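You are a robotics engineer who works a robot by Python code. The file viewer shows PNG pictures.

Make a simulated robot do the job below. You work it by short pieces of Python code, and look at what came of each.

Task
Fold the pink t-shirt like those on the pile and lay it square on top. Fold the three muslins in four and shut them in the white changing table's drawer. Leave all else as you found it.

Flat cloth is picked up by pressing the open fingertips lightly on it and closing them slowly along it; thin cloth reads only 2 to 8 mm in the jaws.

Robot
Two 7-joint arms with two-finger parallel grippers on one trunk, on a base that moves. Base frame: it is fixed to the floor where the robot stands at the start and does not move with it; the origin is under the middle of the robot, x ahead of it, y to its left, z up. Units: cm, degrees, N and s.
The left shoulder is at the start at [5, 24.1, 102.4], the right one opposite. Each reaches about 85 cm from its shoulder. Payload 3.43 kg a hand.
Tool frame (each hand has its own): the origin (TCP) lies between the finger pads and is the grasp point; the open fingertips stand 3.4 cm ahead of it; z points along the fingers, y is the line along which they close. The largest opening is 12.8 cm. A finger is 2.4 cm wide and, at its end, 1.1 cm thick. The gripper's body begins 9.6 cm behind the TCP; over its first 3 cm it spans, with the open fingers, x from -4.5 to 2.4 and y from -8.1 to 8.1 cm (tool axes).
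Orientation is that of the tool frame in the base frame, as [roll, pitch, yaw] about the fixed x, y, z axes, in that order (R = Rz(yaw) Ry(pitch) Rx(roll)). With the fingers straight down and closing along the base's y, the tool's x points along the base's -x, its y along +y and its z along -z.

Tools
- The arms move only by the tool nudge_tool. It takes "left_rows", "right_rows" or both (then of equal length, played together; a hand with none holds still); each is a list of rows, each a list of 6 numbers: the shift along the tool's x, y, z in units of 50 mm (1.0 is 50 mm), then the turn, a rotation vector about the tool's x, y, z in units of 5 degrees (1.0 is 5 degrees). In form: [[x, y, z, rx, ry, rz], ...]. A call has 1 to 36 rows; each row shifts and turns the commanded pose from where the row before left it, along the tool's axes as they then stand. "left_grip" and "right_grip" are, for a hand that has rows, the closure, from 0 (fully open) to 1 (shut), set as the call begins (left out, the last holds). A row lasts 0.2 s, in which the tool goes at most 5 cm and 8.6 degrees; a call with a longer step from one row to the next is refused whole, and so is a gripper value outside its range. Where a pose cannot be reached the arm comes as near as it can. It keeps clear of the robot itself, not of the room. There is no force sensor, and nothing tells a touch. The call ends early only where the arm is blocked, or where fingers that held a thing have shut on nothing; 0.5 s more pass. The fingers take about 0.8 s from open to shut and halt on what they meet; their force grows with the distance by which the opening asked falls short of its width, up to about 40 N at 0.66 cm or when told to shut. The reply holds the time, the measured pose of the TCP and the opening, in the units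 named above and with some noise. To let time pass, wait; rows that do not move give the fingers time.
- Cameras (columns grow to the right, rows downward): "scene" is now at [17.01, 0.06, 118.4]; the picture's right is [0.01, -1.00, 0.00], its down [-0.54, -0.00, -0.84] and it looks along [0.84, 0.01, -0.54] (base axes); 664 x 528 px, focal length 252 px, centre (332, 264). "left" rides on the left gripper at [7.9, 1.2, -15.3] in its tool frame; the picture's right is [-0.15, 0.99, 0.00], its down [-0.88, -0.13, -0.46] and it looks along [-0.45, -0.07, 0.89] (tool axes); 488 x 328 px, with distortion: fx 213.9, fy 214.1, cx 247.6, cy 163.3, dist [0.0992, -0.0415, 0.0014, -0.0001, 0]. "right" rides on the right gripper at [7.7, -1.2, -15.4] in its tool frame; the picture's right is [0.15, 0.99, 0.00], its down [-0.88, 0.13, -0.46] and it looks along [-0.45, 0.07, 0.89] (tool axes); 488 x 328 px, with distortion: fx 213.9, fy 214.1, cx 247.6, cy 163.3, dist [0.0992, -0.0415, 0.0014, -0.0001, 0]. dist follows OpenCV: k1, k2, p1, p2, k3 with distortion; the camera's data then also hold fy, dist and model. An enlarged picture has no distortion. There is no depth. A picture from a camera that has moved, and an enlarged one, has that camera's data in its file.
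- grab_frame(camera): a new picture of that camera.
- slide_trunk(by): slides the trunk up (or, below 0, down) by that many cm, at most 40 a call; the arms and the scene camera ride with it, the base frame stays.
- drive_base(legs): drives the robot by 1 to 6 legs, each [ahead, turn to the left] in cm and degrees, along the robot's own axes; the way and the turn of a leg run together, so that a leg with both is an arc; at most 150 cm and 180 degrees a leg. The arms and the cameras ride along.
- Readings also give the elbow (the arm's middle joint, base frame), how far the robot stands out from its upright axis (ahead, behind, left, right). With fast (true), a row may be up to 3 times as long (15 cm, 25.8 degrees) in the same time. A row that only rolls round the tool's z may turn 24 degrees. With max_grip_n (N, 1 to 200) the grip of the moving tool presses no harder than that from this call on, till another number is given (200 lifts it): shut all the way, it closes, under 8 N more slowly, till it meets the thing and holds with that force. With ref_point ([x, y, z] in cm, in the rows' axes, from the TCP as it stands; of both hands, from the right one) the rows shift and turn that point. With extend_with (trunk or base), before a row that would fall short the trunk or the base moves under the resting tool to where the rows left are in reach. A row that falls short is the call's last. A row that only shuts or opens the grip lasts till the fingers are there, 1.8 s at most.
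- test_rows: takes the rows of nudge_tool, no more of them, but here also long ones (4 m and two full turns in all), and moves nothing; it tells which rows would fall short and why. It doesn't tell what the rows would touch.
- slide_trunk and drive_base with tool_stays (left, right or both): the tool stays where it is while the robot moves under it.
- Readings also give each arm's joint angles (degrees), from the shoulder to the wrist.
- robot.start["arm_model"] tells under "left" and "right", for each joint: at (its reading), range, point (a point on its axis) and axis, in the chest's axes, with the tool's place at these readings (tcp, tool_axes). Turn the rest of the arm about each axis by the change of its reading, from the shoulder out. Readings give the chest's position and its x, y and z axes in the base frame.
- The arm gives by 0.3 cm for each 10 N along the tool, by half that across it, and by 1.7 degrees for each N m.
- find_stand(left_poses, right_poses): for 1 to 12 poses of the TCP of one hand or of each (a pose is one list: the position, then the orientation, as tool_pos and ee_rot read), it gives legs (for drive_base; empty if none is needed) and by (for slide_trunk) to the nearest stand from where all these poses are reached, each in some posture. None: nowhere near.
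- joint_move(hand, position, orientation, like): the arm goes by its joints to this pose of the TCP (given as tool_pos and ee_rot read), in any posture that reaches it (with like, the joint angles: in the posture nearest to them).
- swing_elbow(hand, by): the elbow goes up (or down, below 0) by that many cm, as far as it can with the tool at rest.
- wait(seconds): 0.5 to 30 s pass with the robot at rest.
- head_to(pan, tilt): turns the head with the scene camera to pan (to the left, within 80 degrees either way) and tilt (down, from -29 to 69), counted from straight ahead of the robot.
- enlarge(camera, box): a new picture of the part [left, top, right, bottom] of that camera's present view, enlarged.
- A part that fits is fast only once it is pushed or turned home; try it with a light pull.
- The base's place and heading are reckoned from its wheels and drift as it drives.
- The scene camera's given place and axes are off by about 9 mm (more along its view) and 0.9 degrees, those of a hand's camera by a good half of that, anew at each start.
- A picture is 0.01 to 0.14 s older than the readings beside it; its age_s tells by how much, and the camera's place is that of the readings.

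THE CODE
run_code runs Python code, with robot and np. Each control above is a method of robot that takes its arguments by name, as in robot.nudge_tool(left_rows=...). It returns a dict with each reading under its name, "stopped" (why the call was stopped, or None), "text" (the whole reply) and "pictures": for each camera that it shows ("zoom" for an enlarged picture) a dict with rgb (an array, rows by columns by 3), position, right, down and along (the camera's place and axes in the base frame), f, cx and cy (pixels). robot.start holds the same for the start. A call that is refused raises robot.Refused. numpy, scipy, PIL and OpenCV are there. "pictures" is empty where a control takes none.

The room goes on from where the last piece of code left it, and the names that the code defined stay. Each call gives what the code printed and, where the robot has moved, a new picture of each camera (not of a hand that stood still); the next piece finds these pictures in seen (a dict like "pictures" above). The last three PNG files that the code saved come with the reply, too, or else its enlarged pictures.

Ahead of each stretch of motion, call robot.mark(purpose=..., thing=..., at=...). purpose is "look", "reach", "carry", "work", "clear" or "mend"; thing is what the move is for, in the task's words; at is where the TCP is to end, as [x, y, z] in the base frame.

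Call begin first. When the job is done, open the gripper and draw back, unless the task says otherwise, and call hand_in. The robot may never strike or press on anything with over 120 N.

Request:
begin()

```text
The code runs in /workdir/runs/start0.
time: 0.0
left_tool_pos: [31.74, 30.6, 93.26]
left_ee_rot: [180.0, 0.0, -179.9]
left_gripper_width: 12.8
left_joint angles: [-13.8, 116.0, 34.5, 126.5, -58.7, 89.2, -132.7]
left_elbow: [10.1, 51.5, 116.2]
right_tool_pos: [37.18, -2.46, 94.3]
right_ee_rot: [180.0, 0.0, -180.0]
right_gripper_width: 12.8
right_joint angles: [111.0, 18.2, -84.8, 101.3, 112.1, -97.2, 85.5]
right_elbow: [32.99, -31.9, 113.4]
trunk travel left (down, up): [-19.6, 20.5]
robot x, y, heading: [-0.27, -0.04, -0.3]
stands out: [42.0, 28.0, 59.0, 37.0]
chest position: [0.0, -0.0, 102.44]
chest axes: [[1.0, 0.0, 0.0], [0.0, 1.0, 0.0], [0.0, 0.0, 1.0]]
head pan, tilt: [0.4, 32.5]
at 0 s; pictures: scene, right, left
```

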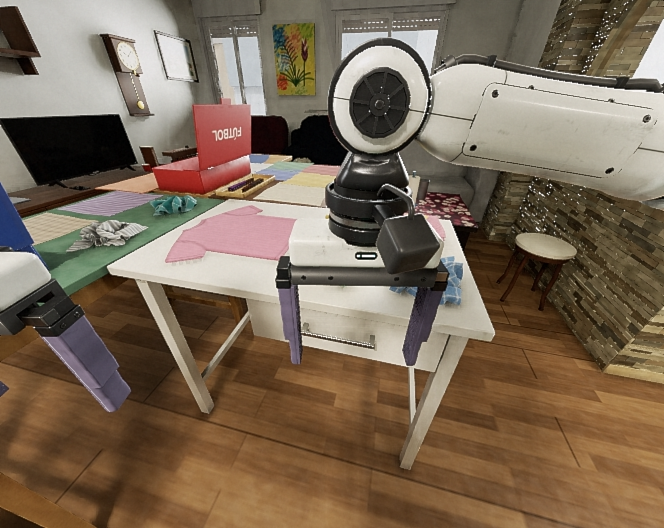

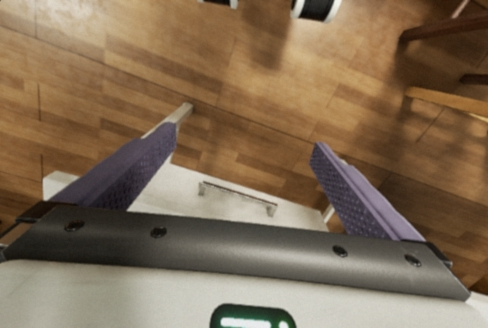

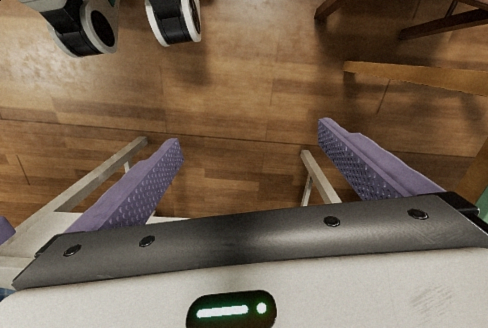

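```python
import pprint
s=robot.start
for k,v in s.items():
    if k=='pictures':
        for c,p in v.items():
            print(c,{a:(b if a!='rgb' else b.shape) for a,b in p.items()})
    else:
        print(k, v)
print([m for m in dir(robot) if not m.startswith('_')])
r=robot.enlarge(camera='scene',box=[60,170,300,360])
r=robot.enlarge(camera='scene',box=[280,170,520,360])
```

```text
stopped None
text time: 0.0
left_tool_pos: [31.74, 30.6, 93.26]
left_ee_rot: [180.0, 0.0, -179.9]
left_gripper_width: 12.8
left_joint angles: [-13.8, 116.0, 34.5, 126.5, -58.7, 89.2, -132.7]
left_elbow: [10.1, 51.5, 116.2]
right_tool_pos: [37.18, -2.46, 94.3]
right_ee_rot: [180.0, 0.0, -180.0]
right_gripper_width: 12.8
right_joint angles: [111.0, 18.2, -84.8, 101.3, 112.1, -97.2, 85.5]
right_elbow: [32.99, -31.9, 113.4]
trunk travel left (down, up): [-19.6, 20.5]
robot x, y, heading: [-0.27, -0.04, -0.3]
stands out: [42.0, 28.0, 59.0, 37.0]
chest position: [0.0, -0.0, 102.44]
chest axes: [[1.0, 0.0, 0.0], [0.0, 1.0, 0.0], [0.0, 0.0, 1.0]]
head pan, tilt: [0.4, 32.5]
time 0.0
left_tool_pos [31.74, 30.6, 93.26]
left_ee_rot [180.0, 0.0, -179.9]
left_gripper_width 12.8
left_joint angles [-13.8, 116.0, 34.5, 126.5, -58.7, 89.2, -132.7]
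left_elbow [10.1, 51.5, 116.2]
right_tool_pos [37.18, -2.46, 94.3]
right_ee_rot [180.0, 0.0, -180.0]
right_gripper_width 12.8
right_joint angles [111.0, 18.2, -84.8, 101.3, 112.1, -97.2, 85.5]
right_elbow [32.99, -31.9, 113.4]
trunk travel left (down, up) [-19.6, 20.5]
robot x, y, heading [-0.27, -0.04, -0.3]
stands out [42.0, 28.0, 59.0, 37.0]
chest position [0.0, -0.0, 102.44]
chest axes [[1.0, 0.0, 0.0], [0.0, 1.0, 0.0], [0.0, 0.0, 1.0]]
head pan, tilt [0.4, 32.5]
scene {'position': array([1.701e+01, 6.000e-02, 1.184e+02]), 'right': array([ 0.0065, -1.    ,  0.    ]), 'down': array([-0.5369, -0.0035, -0.8437]), 'along': array([ 0.8437,  0.0055, -0.5369]), 'f': 252.1, 'cx': 332.0, 'cy': 264.0, 'age_s': 0.031, 'rgb': (528, 664, 3)}
right {'position': array([ 29.34,  -3.56, 109.71]), 'right': array([-0.1458,  0.9894,  0.0013]), 'down': array([0.881 , 0.1293, 0.4551]), 'along': array([ 0.45  ,  0.0674, -0.8904]), 'f': 213.9, 'cx': 247.6, 'cy': 163.3, 'fy': 214.1, 'dist': array([ 0.0992, -0.0415,  0.0014, -0.0001,  0.    ]), 'model': 'radial', 'age_s': 0.038, 'rgb': (328, 488, 3)}
left {'position': array([ 23.75,  31.64, 108.52]), 'right': array([1.454e-01, 9.894e-01, 8.000e-04]), 'down': array([ 0.8804, -0.1297,  0.4562]), 'along': array([ 0.4514, -0.0657, -0.8899]), 'f': 213.9, 'cx': 247.6, 'cy': 163.3, 'fy': 214.1, 'dist': array([ 0.0992, -0.0415,  0.0014, -0.0001,  0.    ]), 'model': 'radial', 'age_s': 0.04, 'rgb': (328, 488, 3)}
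arm_model {'left': {'at': [-13.79, 116.04, 34.49, 126.48, -58.72, 89.17, -132.69], 'range': [[-66.0, 170.0], [-23.0, 147.0], [-147.0, 147.0], [2.0, 144.0], [-164.0, 164.0], [-115.0, 115.0], [-172.0, 172.0]], 'point': [[5.0, 17.68, 0.0], [5.0, 24.12, 0.0], [5.97, 32.47, 3.97], [10.09, 51.47, 13.81], [17.87, 45.57, 14.72], [31.72, 30.6, 14.43], [31.72, 30.6, 8.93]], 'axis': [[0.0, -1.0, 0.0], [0.9712, 0.0, -0.2383], [-0.1046, -0.8985, -0.4264], [0.3734, 0.3618, -0.8542], [-0.6789, 0.734, 0.0141], [0.7341, 0.679, 0.0007], [-0.0007, -0.0002, 1.0]], 'slides': [False, False, False, False, False, False, False], 'tcp': [31.74, 30.6, -9.17], 'tool_axes': [[-1.0, -0.0014, -0.0007], [-0.0014, 1.0, 0.0002], [0.0007, 0.0002, -1.0]]}, 'right': {'at': [111.04, 18.2, -84.81, 101.34, 112.13, -97.16, 85.48], 'range': [[-66.0, 170.0], [-23.0, 147.0], [-147.0, 147.0], [2.0, 144.0], [-164.0, 164.0], [-115.0, 115.0], [-172.0, 172.0]], 'point': [[5.0, -17.67, 0.0], [5.0, -24.11, 0.0], [13.25, -27.02, 3.17], [33.0, -31.9, 10.96], [35.6, -22.65, 12.91], [37.2, -2.47, 15.47], [37.19, -2.47, 9.97]], 'axis': [[0.0, -1.0, 0.0], [0.359, 0.0, -0.9333], [0.8867, -0.3123, 0.341], [-0.3839, -0.086, 0.9194], [0.0785, 0.989, 0.1252], [0.9969, -0.079, -0.0008], [-0.0008, 0.0006, -1.0]], 'slides': [False, False, False, False, False, False, False], 'tcp': [37.18, -2.46, -8.13], 'tool_axes': [[-1.0, 0.0002, 0.0008], [0.0002, 1.0, 0.0006], [-0.0008, 0.0006, -1.0]]}}
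['Refused', 'start']
at 0 s; pictures: 002_zoom.png, 003_zoom.png
```

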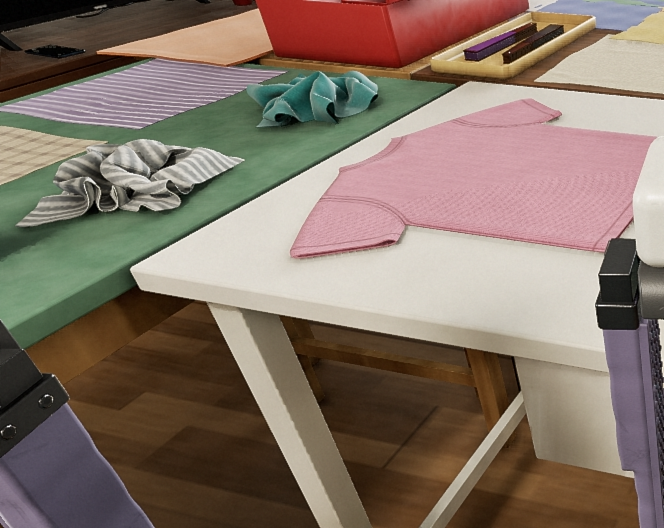

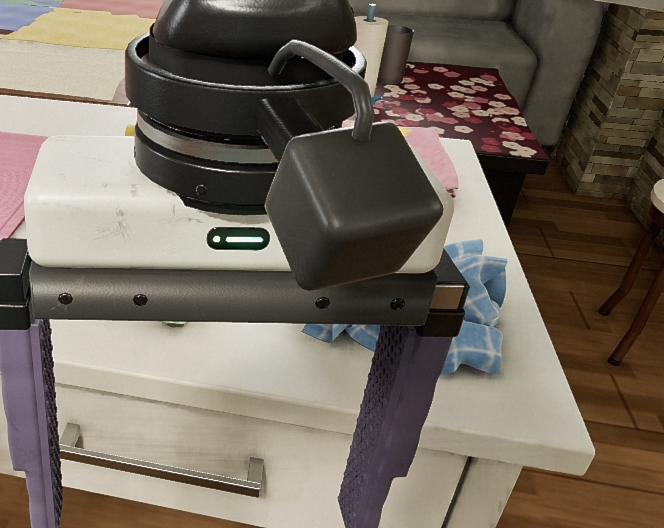

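```python
import numpy as np, cv2
from PIL import Image, ImageDraw
from scipy.spatial.transform import Rotation as Rot, Slerp
np.set_printoptions(precision=2,suppress=True,linewidth=150)
def ray(p,u,v):
    if 'dist' in p and p.get('dist') is not None and np.any(p['dist']):
        K=np.array([[p['f'],0,p['cx']],[0,p.get('fy',p['f']),p['cy']],[0,0,1.]])
        xy=cv2.undistortPoints(np.array([[[u,v]]],float),K,np.array(p['dist'],float))[0,0]
    else:
        xy=[(u-p['cx'])/p['f'],(v-p['cy'])/p.get('fy',p['f'])]
    d=np.array(p['along'])+xy[0]*np.array(p['right'])+xy[1]*np.array(p['down'])
    return np.array(p['position'],float),d/np.linalg.norm(d)
def onz(p,u,v,z):
    o,d=ray(p,u,v); return o+d*(z-o[2])/d[2]
def proj(p,X):
    X=np.atleast_2d(np.array(X,float))-np.array(p['position'])
    c=np.stack([X@np.array(p['right']),X@np.array(p['down']),X@np.array(p['along'])],1)
    x=c[:,0]/c[:,2]; y=c[:,1]/c[:,2]
    if 'dist' in p and p.get('dist') is not None:
        k1,k2,p1,p2,k3=p['dist']; r2=x*x+y*y; k=1+k1*r2+k2*r2*r2+k3*r2**3
        x,y=x*k+2*p1*x*y+p2*(r2+2*x*x), y*k+p1*(r2+2*y*y)+2*p2*x*y
    return np.stack([p['cx']+p['f']*x,p['cy']+p.get('fy',p['f'])*y],1)
def tri(obs):
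    A=np.zeros((3,3));b=np.zeros(3)
    for p,u,v in obs:
        o,d=ray(p,u,v);M=np.eye(3)-np.outer(d,d);A+=M;b+=M@o
    X=np.linalg.solve(A,b)
    return X,[np.linalg.norm(np.cross(X-ray(p,u,v)[0],ray(p,u,v)[1])) for p,u,v in obs]
S0=robot.start['pictures']['scene']
print('legs',onz(S0,207,412,0),onz(S0,406,469,0))
for z in (72,76,80,85,90):
    print(z,[onz(S0,u,v,z) for u,v in [(107,266),(495,333),(228,199),(450,220)]])
print(S0.keys())
```

```text
legs [77.26 57.33  0.  ] [ 56.61 -28.1    0.  ]
72 [array([88.17, 76.71, 72.  ]), array([ 59.37, -38.74,  72.  ]), array([159.31,  60.93,  72.  ]), array([129.  , -54.95,  72.  ])]
76 [array([82.03, 70.1 , 76.  ]), array([ 55.72, -35.39,  76.  ]), array([147.05,  55.68,  76.  ]), array([119.35, -50.21,  76.  ])]
80 [array([75.9 , 63.49, 80.  ]), array([ 52.07, -32.05,  80.  ]), array([134.78,  50.43,  80.  ]), array([109.69, -45.47,  80.  ])]
85 [array([68.23, 55.23, 85.  ]), array([ 47.5 , -27.87,  85.  ]), array([119.44,  43.87,  85.  ]), array([ 97.62, -39.54,  85.  ])]
90 [array([60.56, 46.97, 90.  ]), array([ 42.94, -23.69,  90.  ]), array([104.11,  37.31,  90.  ]), array([ 85.56, -33.61,  90.  ])]
dict_keys(['position', 'right', 'down', 'along', 'f', 'cx', 'cy', 'age_s', 'rgb'])
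at 0 s; pictures: none, as the robot has not moved
```

```python
ST={'r':robot.start}
def upd(r):
    ST['r']=r; return r
def Rrpy(a): return Rot.from_euler('xyz',a,degrees=True)
def pose(h):
    r=ST['r']; return np.array(r[h+'_tool_pos'],float),Rrpy(r[h+'_ee_rot'])
R0=Rrpy([180,0,180])
def Rz(a): return Rot.from_euler('z',a,degrees=True)
def Ry(a): return Rot.from_euler('y',a,degrees=True)
def Rx(a): return Rot.from_euler('x',a,degrees=True)
def rows_from(p0,r0,poses):
    rows=[];p=np.array(p0,float);r=r0
    for q,s in poses:
        d=r.inv().apply(np.array(q,float)-p)/5.0
        w=(r.inv()*s).as_rotvec(degrees=True)/5.0
        rows.append([float(x) for x in np.r_[d,w]]);p=np.array(q,float);r=s
    return rows
def seg(p0,r0,p1,r1,n):
    sl=Slerp([0,1],Rot.concatenate([r0,r1]))
    return [(np.array(p0)+(np.array(p1)-np.array(p0))*t,sl(t)) for t in np.linspace(0,1,n+1)[1:]]
def nsteps(p0,r0,p1,r1,v=4.5,w=8.0):
    return max(1,int(np.ceil(max(np.linalg.norm(np.array(p1)-np.array(p0))/v,np.degrees((r0.inv()*r1).magnitude())/w))))
def show(r=None):
    r=r or ST['r']
    for k in ['time','stopped','left_tool_pos','left_ee_rot','left_gripper_width','right_tool_pos','right_ee_rot','right_gripper_width','robot x, y, heading','trunk travel left (down, up)']:
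        if k in r: print(k,r[k],end=' | ')
    print()
def plan(L=None,R=None,v=4.5,w=8.0):
    # L,R: lists of waypoints (pos,rot[,v]); equal length if both
    W={h:x for h,x in (('left',L),('right',R)) if x is not None}
    cur={h:pose(h) for h in W}; out={h:[] for h in W}
    n=len(next(iter(W.values())))
    for i in range(n):
        tg={}
        for h in W:
            wp=W[h][i]
            tg[h]=(np.array(wp[0],float) if wp[0] is not None else cur[h][0], wp[1] if len(wp)>1 and wp[1] is not None else cur[h][1], wp[2] if len(wp)>2 else v)
        k=max(nsteps(*cur[h],tg[h][0],tg[h][1],tg[h][2],w) for h in W)
        for h in W:
            out[h]+=seg(*cur[h],tg[h][0],tg[h][1],k); cur[h]=tg[h][:2]
    return {h:rows_from(*pose(h),out[h]) for h in W}
def go(L=None,R=None,lg=None,rg=None,v=4.5,w=8.0,test=False,**kw):
    rows=plan(L,R,v,w)
    if test:
        r=robot.test_rows(**{h+'_rows':x[:36] for h,x in rows.items()}); print(r['text']); return r
    n=len(next(iter(rows.values())))
    for i in range(0,n,36):
        a={h+'_rows':x[i:i+36] for h,x in rows.items()}
        if i==0:
            if lg is not None:a['left_grip']=lg
            if rg is not None:a['right_grip']=rg
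        r=upd(robot.nudge_tool(**a,**kw))
        if r['stopped']: print('STOPPED',r['text']); break
    show(r); return r
robot.mark(purpose='look',thing='the changing table',at=[30,-33,97])
r=go(R=[([30,-33,97],R0)])
r=upd(robot.slide_trunk(by=19)); print(r['text'])
```

```text
time 1.9 | stopped None | left_tool_pos [31.74, 30.62, 93.26] | left_ee_rot [180.0, 0.0, -179.9] | left_gripper_width 12.8 | right_tool_pos [29.91, -32.97, 97.03] | right_ee_rot [179.7, 0.0, -179.9] | right_gripper_width 12.8 | robot x, y, heading [-0.27, -0.04, -0.3] | trunk travel left (down, up) [-19.6, 20.5] | 
time: 4.9
left_tool_pos: [31.74, 30.59, 112.17]
left_ee_rot: [180.0, 0.0, -179.9]
left_gripper_width: 12.8
left_joint angles: [-13.8, 116.1, 34.4, 126.5, -58.8, 89.0, -132.6]
left_elbow: [10.1, 51.5, 135.2]
right_tool_pos: [29.92, -32.98, 115.97]
right_ee_rot: [179.9, -0.1, 180.0]
right_gripper_width: 12.8
right_joint angles: [116.9, 76.4, -79.9, 124.2, 117.7, -115.3, 54.7]
right_elbow: [13.0, -53.8, 125.9]
trunk travel left (down, up): [-38.6, 1.5]
robot x, y, heading: [-0.27, -0.04, -0.3]
stands out: [36.0, 28.0, 59.0, 60.0]
chest position: [0.01, -0.0, 121.42]
chest axes: [[1.0, 0.0, -0.0001], [0.0, 1.0, 0.0], [0.0001, 0.0, 1.0]]
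head pan, tilt: [0.4, 32.5]
at 5 s; pictures: scene, right, left
```

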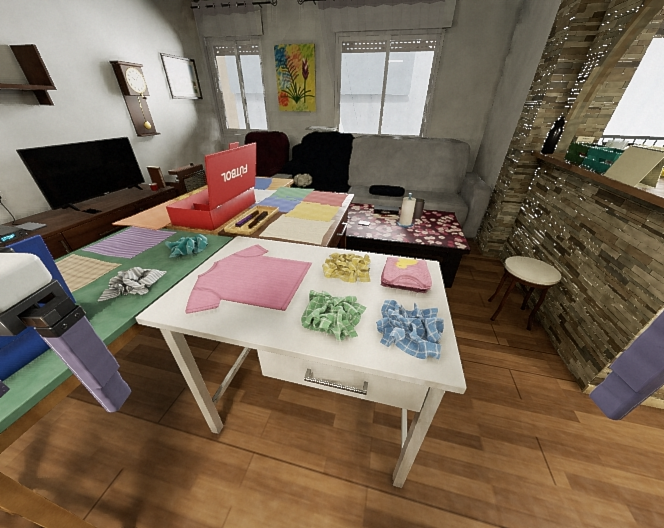

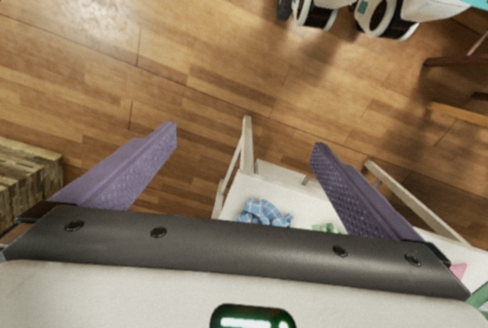

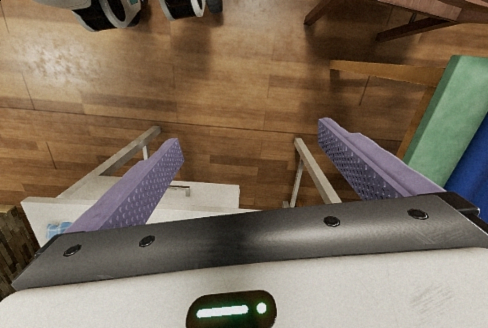

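```python
S1=seen['scene']
Z={}
for n,b in [('all',[130,200,480,420]),('pile',[370,240,445,300]),('mus',[290,240,460,370])]:
    Z[n]=robot.enlarge(camera='scene',box=b)['pictures']['zoom']
print({a:(b if a!='rgb' else b.shape) for a,b in Z['all'].items()})
for a,b in [((107,266),(136,319)),((495,333),(467,387)),((228,199),(236,236))]:
    print(tri([(S0,*a),(S1,*b)]))
```

```text
{'position': array([ 17.02,   0.07, 137.38]), 'right': array([ 0.01, -1.  ,  0.  ]), 'down': array([-0.54, -0.  , -0.84]), 'along': array([ 0.84,  0.01, -0.54]), 'f': 478.2, 'cx': 383.2, 'cy': 176.7, 'age_s': 0.044, 'rgb': (528, 664, 3)}
(array([72.14, 59.64, 82.39]), [np.float64(0.13256022967853337), np.float64(0.13256022967853603)])
(array([ 52.79, -32.57,  79.29]), [np.float64(0.10254913173877116), np.float64(0.10254913173875946)])
(array([131.55,  49.15,  81.04]), [np.float64(0.08514738722968829), np.float64(0.08514738722971027)])
at 5 s; pictures: 007_zoom.png, 008_zoom.png, 009_zoom.png
```

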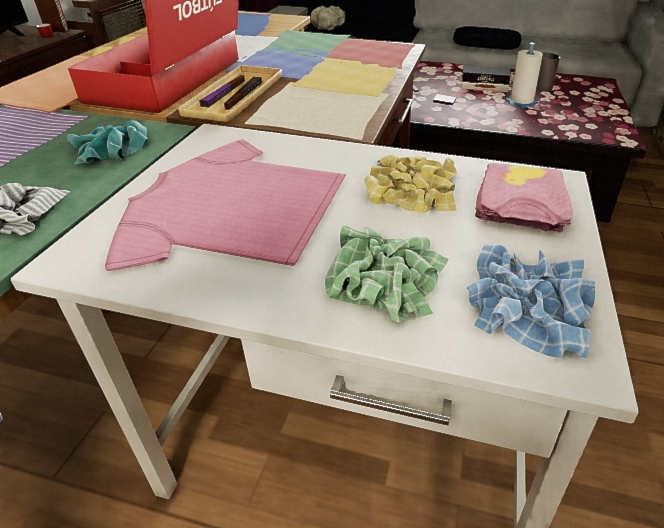

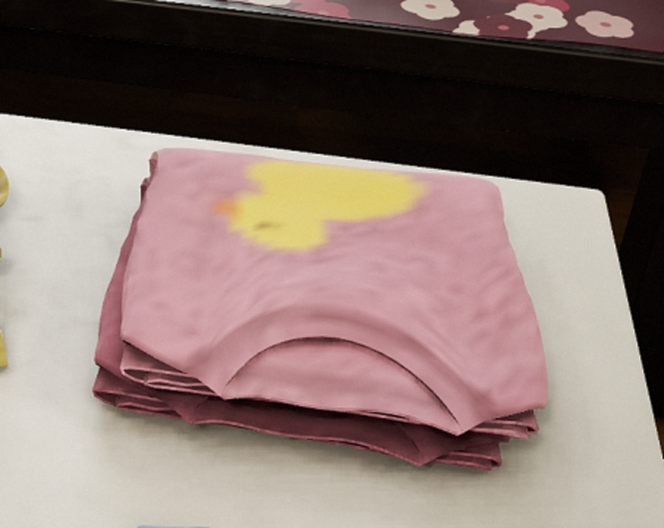

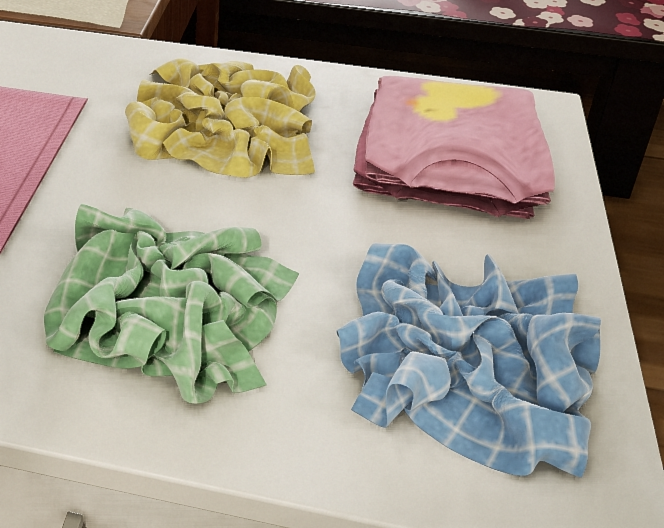

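```python
for n,b in [('shirt',[178,230,322,330]),('neck',[185,245,255,300]),('drawer',[240,330,470,440])]:
    Z[n]=robot.enlarge(camera='scene',box=b)['pictures']['zoom']
for z in (79,80,81,82):
    print(z,[onz(Z['all'],u,v,z) for u,v in [(10,279),(638,413),(585,172),(201,125)]])
```

```text
79 [array([75.91, 63.97, 79.  ]), array([ 52.63, -32.31,  79.  ]), array([111.07, -45.92,  79.  ]), array([134.8 ,  50.75,  79.  ])]
80 [array([74.9 , 62.87, 80.  ]), array([ 52.02, -31.76,  80.  ]), array([109.46, -45.14,  80.  ]), array([132.78,  49.88,  80.  ])]
81 [array([73.9 , 61.78, 81.  ]), array([ 51.41, -31.2 ,  81.  ]), array([107.85, -44.35,  81.  ]), array([130.76,  49.01,  81.  ])]
82 [array([72.89, 60.68, 82.  ]), array([ 50.8 , -30.65,  82.  ]), array([106.24, -43.56,  82.  ]), array([128.75,  48.14,  82.  ])]
at 5 s; pictures: 010_zoom.png, 011_zoom.png, 012_zoom.png
```

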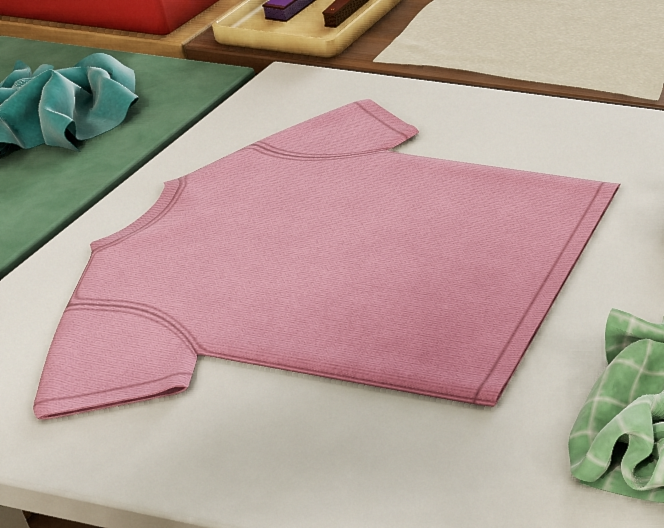

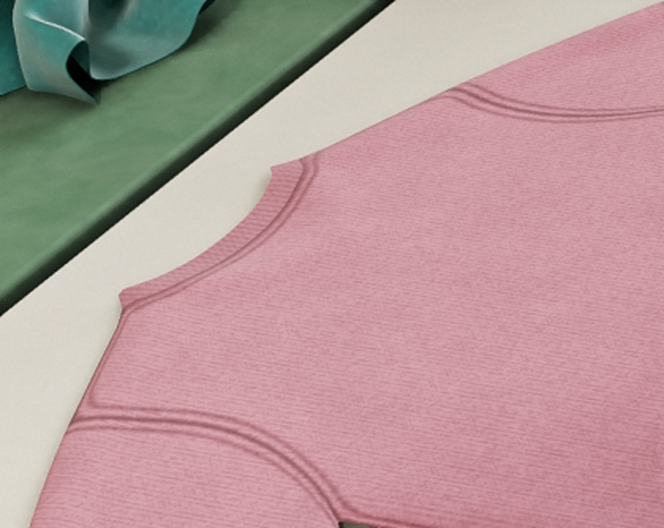

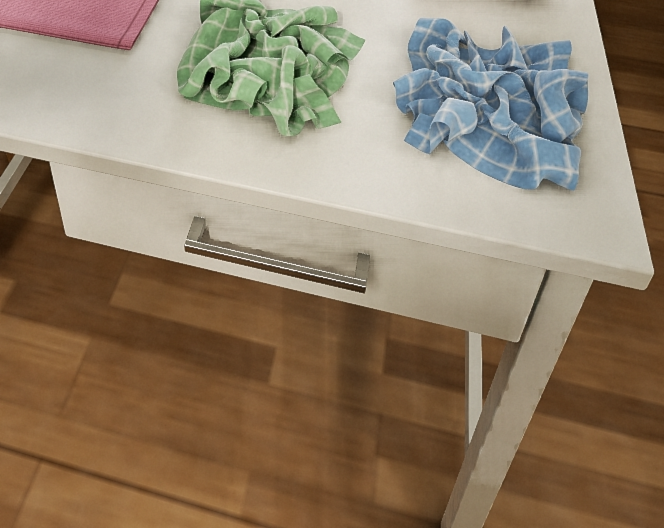

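```python
H=80.5
c=[onz(Z['all'],u,v,H) for u,v in [(10,279),(638,413),(585,172),(201,125)]]
ev=(c[0]-c[1])+(c[3]-c[2]); ev[2]=0; ev/=np.linalg.norm(ev); eu=np.array([ev[1],-ev[0],0])
print('heading',np.degrees(np.arctan2(eu[1],eu[0])), 'side', np.degrees(np.arctan2(*(c[2]-c[1])[[1,0]])),np.degrees(np.arctan2(*(c[3]-c[0])[[1,0]])))
TF={'o':c[1].copy(),'eu':eu,'ev':ev}; TF['o'][2]=0
def T2B(u,v,z): return TF['o']+u*TF['eu']+v*TF['ev']+np.array([0,0,z])
def B2T(X): X=np.array(X)-TF['o']; return np.array([X@TF['eu'],X@TF['ev'],X[2]])
print([B2T(x) for x in c])
def topview(p,ur,vr,z,s=8,name='top.png',grid=5,marks=None):
    us=np.arange(ur[1],ur[0],-1/s); vs=np.arange(vr[1],vr[0],-1/s)
    U,V=np.meshgrid(us,vs,indexing='ij')
    X=TF['o']+U.reshape(-1,1)*TF['eu']+V.reshape(-1,1)*TF['ev']+np.array([0,0,z])
    q=proj(p,X).reshape(U.shape+(2,)).astype(np.float32)
    im=cv2.remap(np.ascontiguousarray(p['rgb']),q[...,0]-0.5,q[...,1]-0.5,cv2.INTER_CUBIC)
    I=Image.fromarray(im).convert('RGB'); d=ImageDraw.Draw(I,'RGBA')
    if grid:
        for u in np.arange(np.ceil(ur[0]/grid)*grid,ur[1],grid):
            y=(ur[1]-u)*s; d.line([(0,y),(I.width,y)],fill=(0,0,0,50)); d.text((2,y-11),f'{u:g}',fill=(255,0,0,255))
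        for v in np.arange(np.ceil(vr[0]/grid)*grid,vr[1],grid):
            x=(vr[1]-v)*s; d.line([(x,0),(x,I.height)],fill=(0,0,0,50)); d.text((x+2,2),f'{v:g}',fill=(0,0,255,255))
    for m in marks or []:
        x=(vr[1]-m[1])*s;y=(ur[1]-m[0])*s; d.ellipse([x-3,y-3,x+3,y+3],outline=(255,0,0,255),width=2)
    if name: I.save(name)
    return I
topview(Z['all'],(-5,65),(-5,105),H,s=9)
pts={'hemN':(497,406),'hemF':(620,183),'pitN':(198,355),'pitF':(393,150),'slN_lo':(188,389),'slN_hi':(35,417),'slF_lo':(418,131),'slF_hi':(368,99),'shN':(66,306),'shF':(250,145),'nkN':(91,244),'nkF':(164,181)}
for k,(u,v) in pts.items(): print(k,B2T(onz(Z['shirt'],u,v,H+0.5)))
for k,(u,v,z) in {'FL':(153,152,4),'FR':(498,183,4),'NL':(122,340,4),'NR':(547,405,4),'cL':(228,397,4),'cR':(460,433,4),'bL':(95,397,0.3),'bR':(500,470,0.3)}.items(): print(k,B2T(onz(Z['pile'],u,v,H+z)))
```

```text
heading -13.691958349374826 side -13.109638002950716 -12.654030773575025
[array([-0.16, 96.51, 80.5 ]), array([ 0. ,  0. , 80.5]), array([58.46,  0.59, 80.5 ]), array([58.63, 97.58, 80.5 ])]
hemN [13.87 51.6  81.  ]
hemF [43.94 52.24 81.  ]
pitN [13.56 75.16 81.  ]
pitF [44.33 75.1  81.  ]
slN_lo [10.15 73.63 81.  ]
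slN_hi [ 5.08 82.15 81.  ]
slF_lo [48.29 74.43 81.  ]
slF_hi [53.17 82.42 81.  ]
shN [16.19 88.68 81.  ]
shF [41.85 88.88 81.  ]
nkN [23.9 92.5 81. ]
nkF [34.14 92.81 81.  ]
FL [49.84 22.06 84.5 ]
FR [50.87  6.72 84.5 ]
NL [34.45 22.33 84.5 ]
NR [34.1   5.91 84.5 ]
cL [31.59 18.01 84.5 ]
cR [31.43  9.29 84.5 ]
bL [35.33 23.11 80.8 ]
bR [34.41  6.93 80.8 ]
at 5 s; pictures: top.png
```

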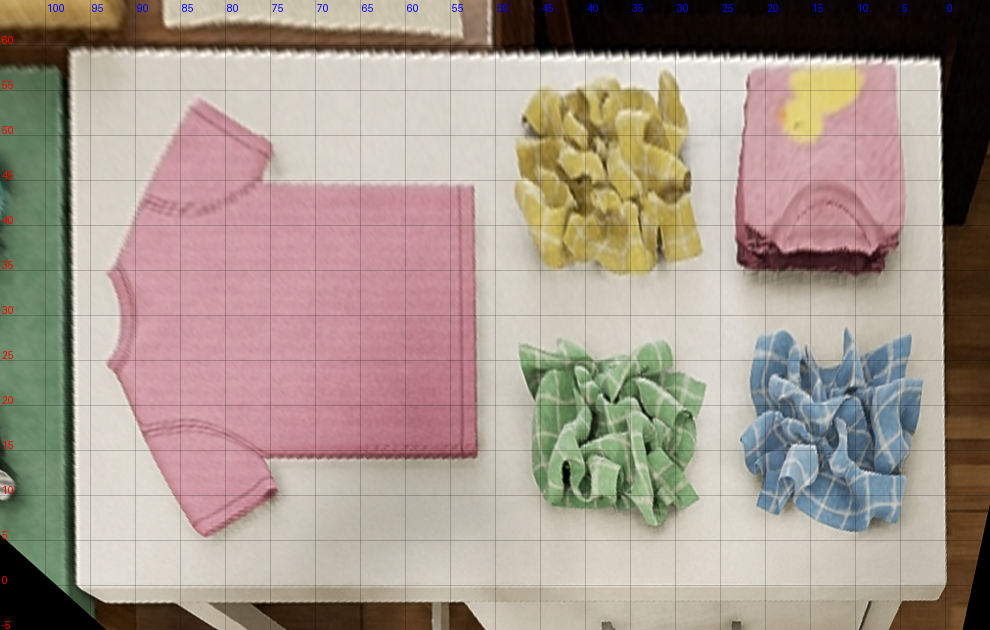

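```python
robot.mark(purpose='look',thing='floor and furniture beside the changing table',at=list(pose('left')[0]))
r=upd(robot.head_to(pan=50,tilt=55)); S2=r['pictures']['scene']; print(r['text'])
```

```text
Traceback (most recent call last):
  File "code7", line 2, in <module>
    r=upd(robot.head_to(pan=50,tilt=55)); S2=r['pictures']['scene']; print(r['text'])
                                             ~~~~~~~~~~~~~^^^^^^^^^
KeyError: 'scene'
at 6 s; pictures: scene
```

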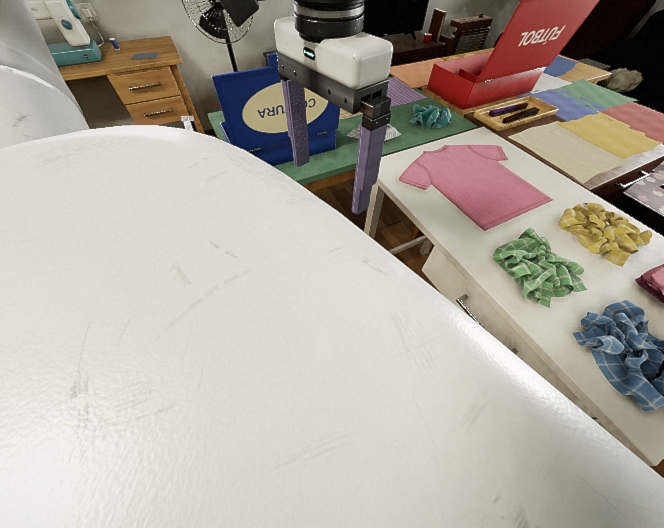

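```python
S2=seen['scene']; print({a:(b if a!='rgb' else b.shape) for a,b in S2.items()})
L1=robot.grab_frame(camera='left')['pictures']['left']; R1=robot.grab_frame(camera='right')['pictures']['right']
L0=robot.start['pictures']['left']; Rr0=robot.start['pictures']['right']
def up(p,name,k=2.5): Image.fromarray(p['rgb']).resize((int(p['rgb'].shape[1]*k),int(p['rgb'].shape[0]*k)),Image.BICUBIC).save(name)
up(L1,'l1.png',2);up(R1,'r1.png',2)
print('green leg foot',onz(L1,331,66,0),B2T(onz(L1,331,66,0)),onz(L0,345,68,0))
print('green corner',[ (onz(L1,452,55,z),B2T(onz(L1,452,55,z))) for z in (76,80)])
print('chair foot',onz(L1,305,22,0),onz(L1,375,33,0))
print('wheels',onz(L0,85,55,6),onz(L0,178,42,6),onz(R1,315,28,6),onz(R1,392,36,6))
print('white legs',B2T(onz(S1,216,433,0)),B2T(onz(S1,398,488,0)))
print('robot in T',B2T([0,0,0]))
topview(S2,(-40,65),(40,160),80,s=7)
```

```text
{'position': array([ 12.1 ,   6.07, 133.79]), 'right': array([ 0.77, -0.64,  0.  ]), 'down': array([-0.53, -0.63, -0.57]), 'along': array([ 0.37,  0.44, -0.82]), 'f': 252.1, 'cx': 332.0, 'cy': 264.0, 'age_s': 0.019, 'rgb': (528, 664, 3)}
green leg foot [37.41 74.51  0.  ] [-38.99  99.6    0.  ] [37.22 74.34  0.  ]
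green corner [(array([31.21, 73.04, 76.  ]), array([-44.66,  96.7 ,  76.  ])), (array([30.63, 69.83, 80.  ]), array([-44.46,  93.44,  80.  ]))]
chair foot [15.95 61.15  0.  ] [26.09 94.91  0.  ]
wheels [ 16.47 -34.75   6.  ] [16.7   4.11  6.  ] [ 7.79 -2.95  6.  ] [ 6.27 34.89  6.  ]
white legs [ 3.36 92.71  0.  ] [3.59 4.84 0.  ]
robot in T [-57.7   18.35   0.  ]
at 6 s; pictures: l1.png, r1.png, top.png
```

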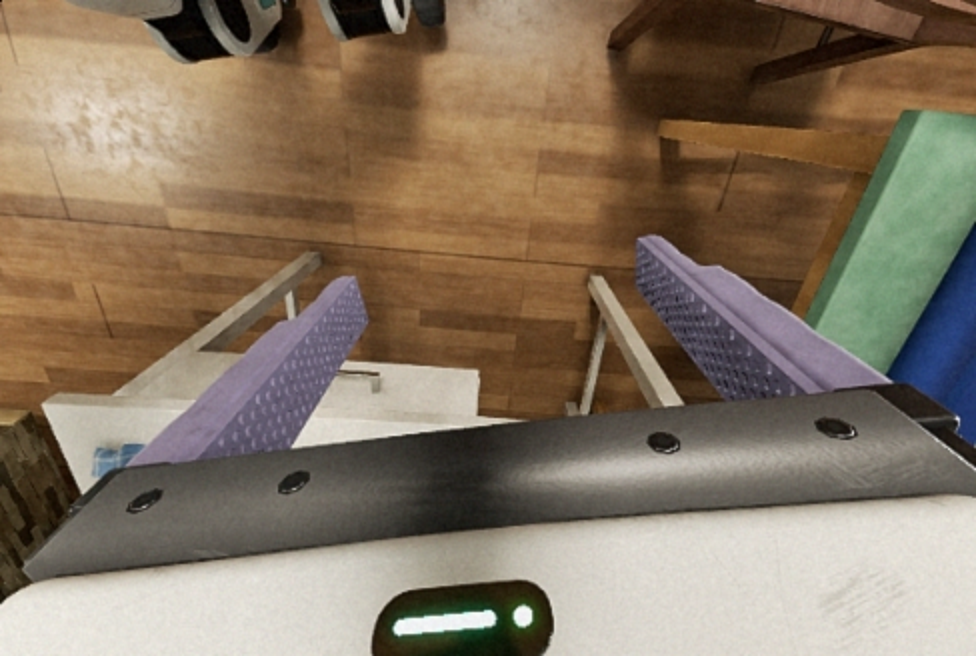

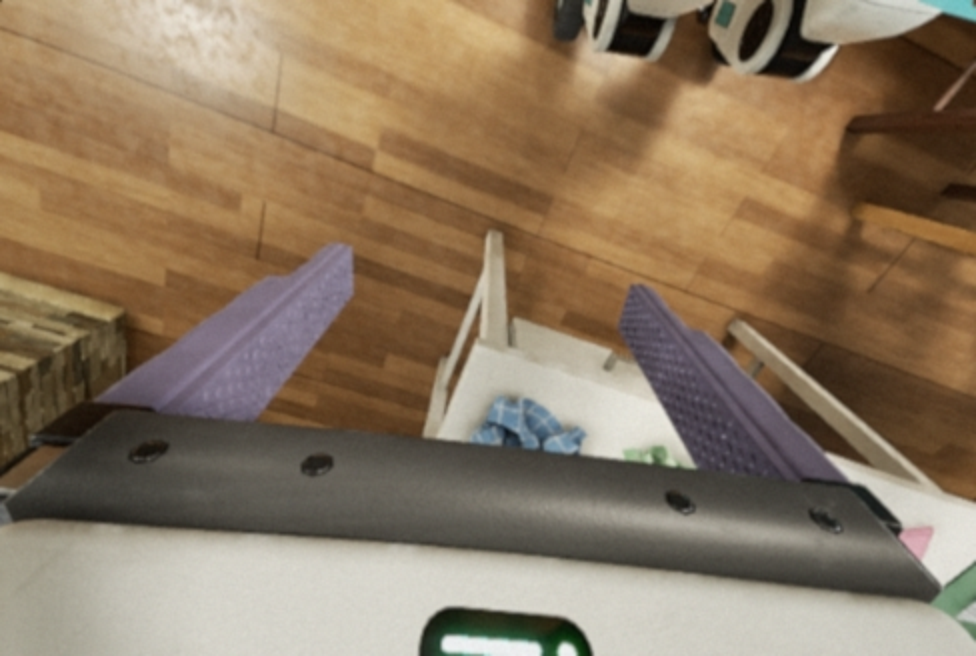

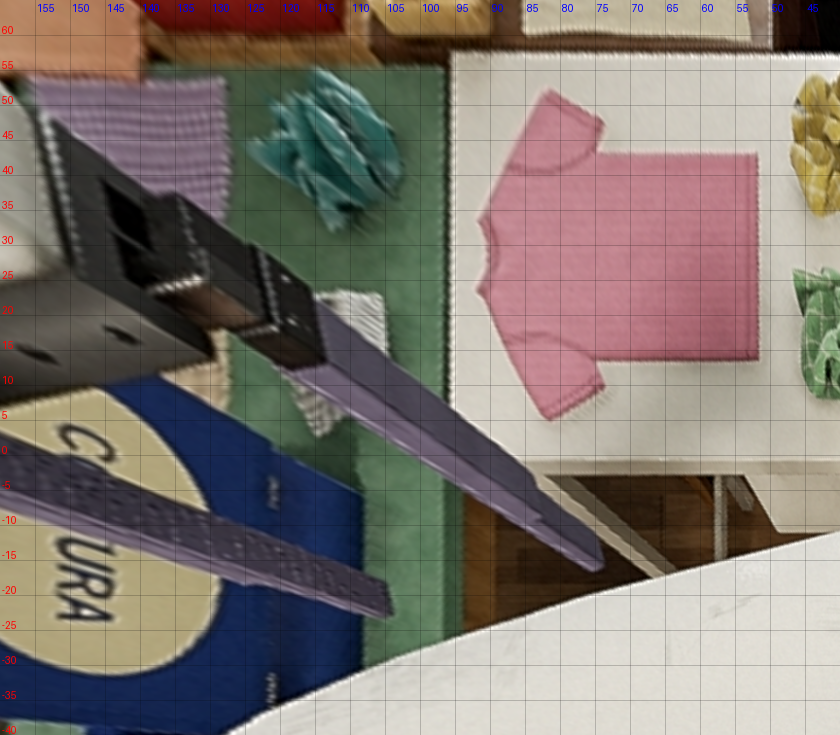

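```python
up(S2,'s2.png',1.6); up(L0,'l0.png',2); up(Rr0,'r0.png',2)
AM=robot.start['arm_model']
def fk(h,q,all_=False):
    m=AM[h]; T=np.eye(4); pts=[]
    for i in range(7):
        a=np.array(m['axis'][i]);a/=np.linalg.norm(a);p=np.array(m['point'][i])
        pts.append(T[:3,:3]@p+T[:3,3])
        Rm=Rot.from_rotvec(a*np.radians(q[i]-m['at'][i])).as_matrix()
        M=np.eye(4);M[:3,:3]=Rm;M[:3,3]=p-Rm@p;T=T@M
    tcp=T[:3,:3]@np.array(m['tcp'])+T[:3,3]; Rt=T[:3,:3]@np.array(m['tool_axes']).T
    return (tcp,Rt,np.array(pts)) if all_ else (tcp,Rt)
for h in ('left','right'):
    print(fk(h,ST['r'][h+'_joint angles'],True))
print('knee L',tri([(L0,178,42),(Rr0,315,19)]),'knee R',tri([(L0,88,56),(Rr0,220,4)]))
print('knee L hi',tri([(L1,185,20),(R1,390,39)]),'knee R hi',tri([(L1,105,31),(R1,313,28)]))
for p in (L0,L1,R1,Rr0):
    for u in (0,120,240,360,487): print(onz(p,u,0,80),end=' ')
    print()
```

```text
(array([31.73, 30.59, -9.21]), array([[-1., -0., -0.],
       [-0.,  1.,  0.],
       [ 0.,  0., -1.]]), array([[ 5.  , 17.68,  0.  ],
       [ 5.  , 24.12,  0.  ],
       [ 5.97, 32.47,  3.98],
       [10.1 , 51.46, 13.83],
       [17.88, 45.56, 14.72],
       [31.73, 30.59, 14.39],
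       [31.73, 30.59,  8.89]]))
(array([ 29.93, -32.97,  -5.39]), array([[-1.,  0., -0.],
       [ 0.,  1.,  0.],
       [ 0.,  0., -1.]]), array([[  5.  , -17.67,   0.  ],
       [  5.  , -24.11,   0.  ],
       [  6.95, -33.15,   0.99],
       [ 13.04, -53.78,   4.49],
       [ 19.28, -48.06,   9.45],
       [ 29.94, -33.03,  18.21],
       [ 29.93, -33.02,  12.71]]))
knee L (array([19.25, 13.18, 39.64]), [np.float64(0.23418557846852298), np.float64(0.23418557846852467)]) knee R (array([ 19.57, -12.13,  39.75]), [np.float64(0.37181316036968626), np.float64(0.3718131603696924)])
knee L hi (array([12.37, 13.36, 44.62]), [np.float64(0.3263230216461977), np.float64(0.3263230216462057)]) knee R hi (array([ 12.19, -12.99,  43.75]), [np.float64(0.008755896282898953), np.float64(0.008755896282901328)])
[15.48  6.79 80.  ] [17.44 19.21 80.  ] [19.09 31.54 80.  ] [21.03 43.87 80.  ] [22.9  56.99 80.  ] 
[10.   -9.77 80.  ] [13.26 10.92 80.  ] [16.   31.46 80.  ] [19.24 52.   80.  ] [22.35 73.84 80.  ] 
[ 20.67 -81.2   80.  ] [ 17.59 -58.76  80.  ] [ 14.01 -36.64  80.  ] [ 10.95 -14.33  80.  ] [ 7.34  9.31 80.  ] 
[ 28.51 -30.82  80.  ] [ 26.74 -17.84  80.  ] [24.68 -5.05 80.  ] [22.92  7.84 80.  ] [20.84 21.5  80.  ]
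at 6 s; pictures: s2.png, l0.png, r0.png
```

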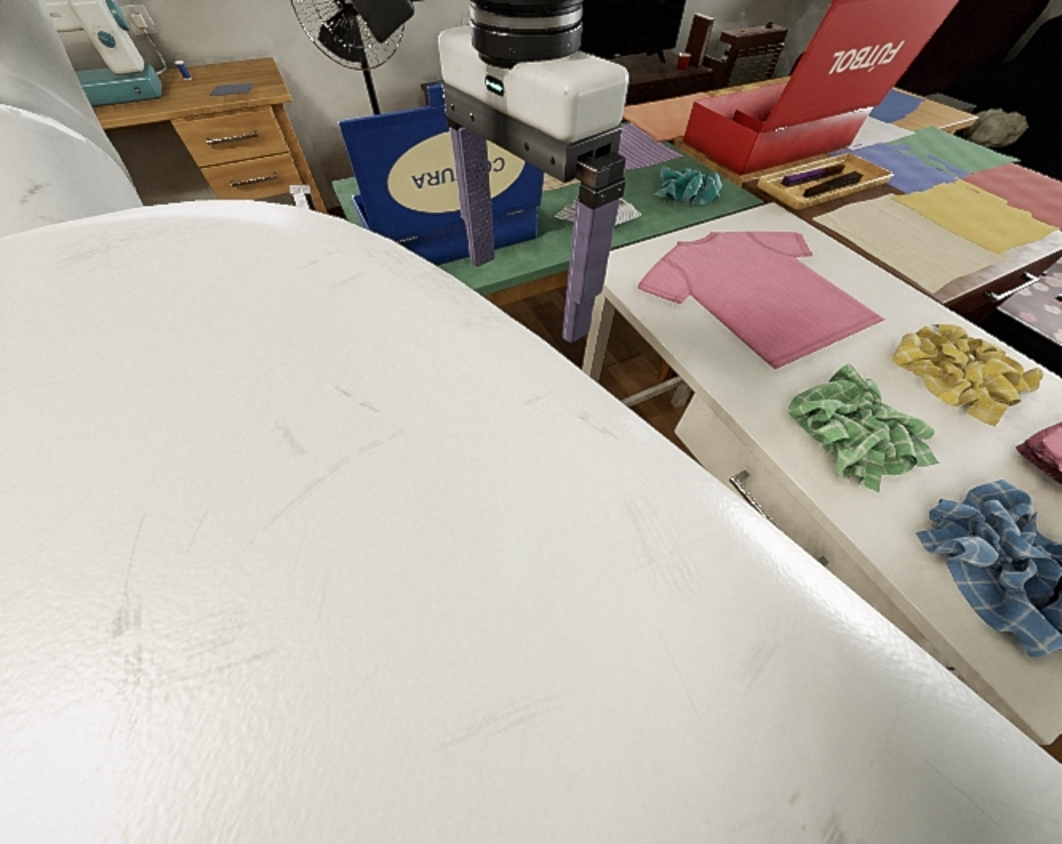

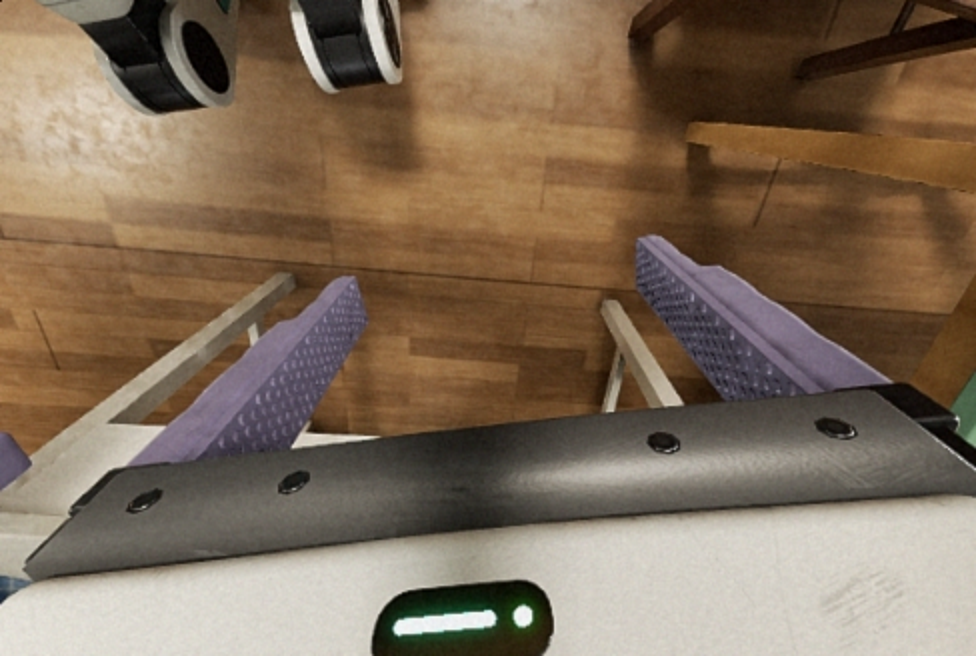

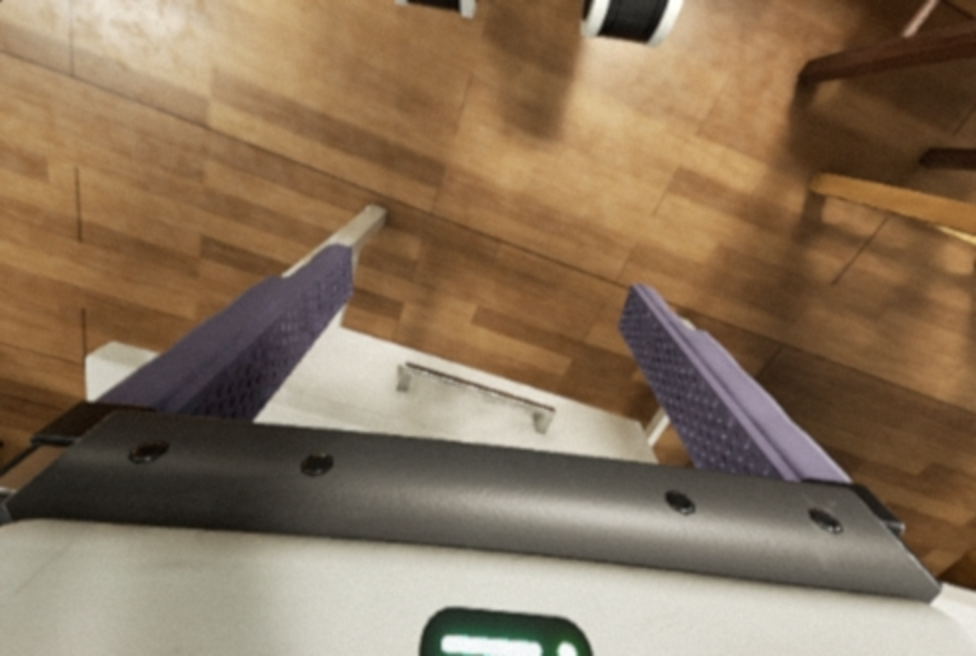

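```python
def onv(p,u,v,vv):
    o,d=ray(p,u,v); oT=B2T(o); dT=np.array([d@TF['eu'],d@TF['ev'],d[2]]); return oT+dT*(vv-oT[1])/dT[1]
def onu(p,u,v,uu):
    o,d=ray(p,u,v); oT=B2T(o); dT=np.array([d@TF['eu'],d@TF['ev'],d[2]]); return oT+dT*(uu-oT[0])/dT[0]
for z in (76,78,80): print(z,B2T(onz(S2,537/1.6,238/1.6,z)), B2T(onz(S2,482/1.6,291/1.6,z)))
for vv in (100,105,110,115): print(vv,onv(S2,339/1.6,122/1.6,vv),onv(S2,430/1.6,85/1.6,vv),onv(S1,40,236,vv),onv(S0,2,185,vv))
# table corners from several views
print(tri([(S1,136,319),(S2,604/1.6,277/1.6),(S0,107,266)]))
print('handle',tri([(S1,304,379),(Rr0,277,205)]),tri([(S1,366,392),(Rr0,200,182)]))
print('corner R',tri([(Z['all'],638,413),(L1,21,203),(R1,237.5,172)]))
```

```text
76 [ -2.51 114.29  76.  ] [-23.35 100.66  76.  ]
78 [ -4.07 111.27  78.  ] [-24.18  98.11  78.  ]
80 [ -5.62 108.26  80.  ] [-25.01  95.57  80.  ]
100 [-41.74 100.   111.22] [-27.73 100.   113.71] [ -6.84 100.   111.79] [ -7.23 100.   104.45]
105 [-41.35 105.   109.67] [-26.38 105.   112.33] [ -4.62 105.   110.14] [ -5.04 105.   103.55]
110 [-40.96 110.   108.12] [-25.03 110.   110.95] [ -2.41 110.   108.49] [ -2.85 110.   102.66]
115 [-40.58 115.   106.57] [-23.69 115.   109.58] [ -0.19 115.   106.84] [ -0.66 115.   101.76]
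(array([60.77, 46.32, 91.41]), [np.float64(2.4874931611023556), np.float64(1.878383038781982), np.float64(1.2964902787593144)])
handle (array([64.82,  9.54, 62.97]), [np.float64(0.44921453446527165), np.float64(0.44921453446525406)]) (array([ 63.85, -11.44,  57.72]), [np.float64(0.7760113394145223), np.float64(0.7760113394145187)])
corner R (array([ 51.57, -32.28,  79.45]), [np.float64(0.7641169852037076), np.float64(0.5732318876298351), np.float64(0.24991819312838365)])
at 6 s; pictures: none, as the robot has not moved
```

```python
def base():
    x,y,h=ST['r']['robot x, y, heading']; return np.array([x,y,0.]),h
def thead(): return np.degrees(np.arctan2(TF['eu'][1],TF['eu'][0]))
def baseT():
    p,h=base(); return B2T(p)[:2],h-thead()
def legs_to(u,v,hd=0,back=False):
    p,h=baseT(); d=np.array([u,v])-p; a=np.degrees(np.arctan2(d[1],d[0])); L=np.linalg.norm(d)
    if back: a=(a+360)%360-180; L=-L
    w=lambda x:(x+180)%360-180
    return [[0,float(w(a-h))],[float(L),0],[0,float(w(hd-a))]]
robot.mark(purpose='reach',thing='pink t-shirt',at=list(T2B(7,80,100)))
r=go(L=[([31,27,122],Rz(90)*R0)])
print(r['left_elbow'],r['left_joint angles'])
lg=legs_to(-31,62); print(lg)
r=upd(robot.drive_base(legs=lg)); print(r['text']); print(baseT())
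r=upd(robot.head_to(pan=5,tilt=50))
```

```text
time 9.4 | stopped None | left_tool_pos [30.93, 27.0, 121.97] | left_ee_rot [-179.8, 0.1, -89.9] | left_gripper_width 12.8 | right_tool_pos [29.9, -32.96, 116.03] | right_ee_rot [179.9, -0.1, 180.0] | right_gripper_width 12.8 | robot x, y, heading [-0.27, -0.04, -0.3] | trunk travel left (down, up) [-38.6, 1.5] | 
[7.1, 45.3, 144.0] [-0.9, 135.0, 31.2, 116.5, -38.0, 89.9, -49.9]
[[0, 44.9790233903646], [51.38978578008049, 0], [0, -58.37098173973942]]
time: 17.1
left_tool_pos: [72.58, 54.84, 121.98]
left_ee_rot: [-179.8, 0.1, -103.2]
left_gripper_width: 12.8
left_joint angles: [-1.1, 135.2, 31.3, 116.3, -38.0, 89.9, -50.0]
left_elbow: [53.5, 78.1, 144.0]
right_tool_pos: [57.98, -3.27, 116.01]
right_ee_rot: [179.9, -0.1, 166.9]
right_gripper_width: 12.8
right_joint angles: [116.9, 76.2, -79.8, 124.0, 117.8, -115.4, 54.7]
right_elbow: [36.8, -19.7, 125.9]
trunk travel left (down, up): [-38.5, 1.6]
robot x, y, heading: [36.16, 35.55, -13.0]
stands out: [39.0, 28.0, 53.0, 60.0]
chest position: [36.28, 35.63, 121.37]
chest axes: [[0.9739, -0.2271, -0.0001], [0.2271, 0.9739, -0.0002], [0.0001, 0.0002, 1.0]]
head pan, tilt: [50.0, 55.1]
(array([-30.98,  61.45]), np.float64(0.6919583493748256))
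at 19 s; pictures: scene, right, left
```

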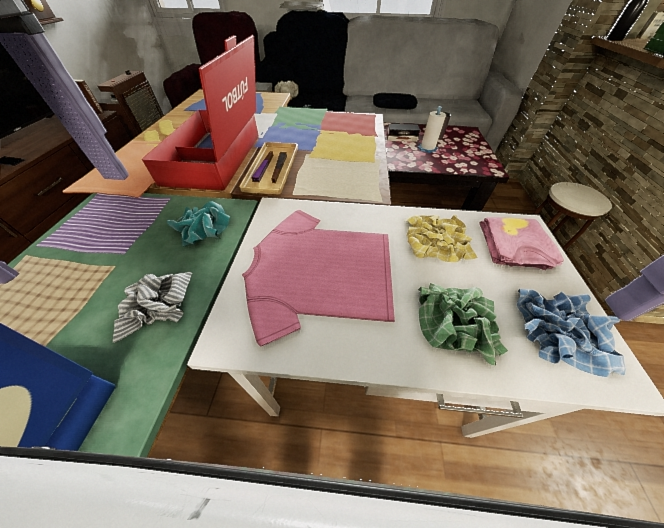

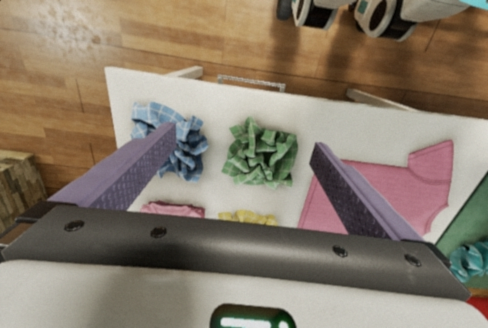

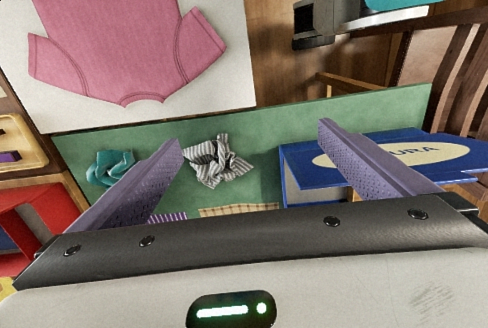

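```python
S3=seen['scene'];L3=seen['left'];R3=seen['right']
def zoom(cam,box): return robot.enlarge(camera=cam,box=[int(round(x)) for x in box])['pictures']['zoom']
def save(p,name): Image.fromarray(p['rgb']).save(name)
Z['s3']=zoom('scene',[180,190,420,385]); Z['l3']=zoom('left',[10,0,270,150]); Z['r3']=zoom('right',[290,110,487,250])
save(Z['s3'],'a.png'); up(Z['l3'],'b.png',2); up(Z['r3'],'c.png',2)
for k in ('s3','l3','r3'): print({a:(b if a!='rgb' else b.shape) for a,b in Z[k].items()})
```

```text
{'position': array([ 51.52,  32.8 , 134.49]), 'right': array([-0.14, -0.99,  0.  ]), 'down': array([-0.76,  0.11, -0.64]), 'along': array([ 0.64, -0.09, -0.77]), 'f': 682.6, 'cx': 418.6, 'cy': 200.4, 'age_s': 0.031, 'rgb': (528, 664, 3)}
{'position': array([ 69.5 ,  47.3 , 137.25]), 'right': array([-0.93,  0.37, -0.  ]), 'down': array([0.33, 0.83, 0.46]), 'along': array([ 0.17,  0.42, -0.89]), 'f': 419.4, 'cx': 444.0, 'cy': 311.9, 'age_s': 0.04, 'rgb': (327, 488, 3)}
{'position': array([ 50.06,  -2.62, 131.4 ]), 'right': array([0.08, 1.  , 0.  ]), 'down': array([ 0.89, -0.07,  0.45]), 'along': array([ 0.45, -0.04, -0.89]), 'f': 508.5, 'cx': -74.5, 'cy': 125.4, 'age_s': 0.038, 'rgb': (327, 488, 3)}
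at 19 s; pictures: a.png, b.png, c.png
```

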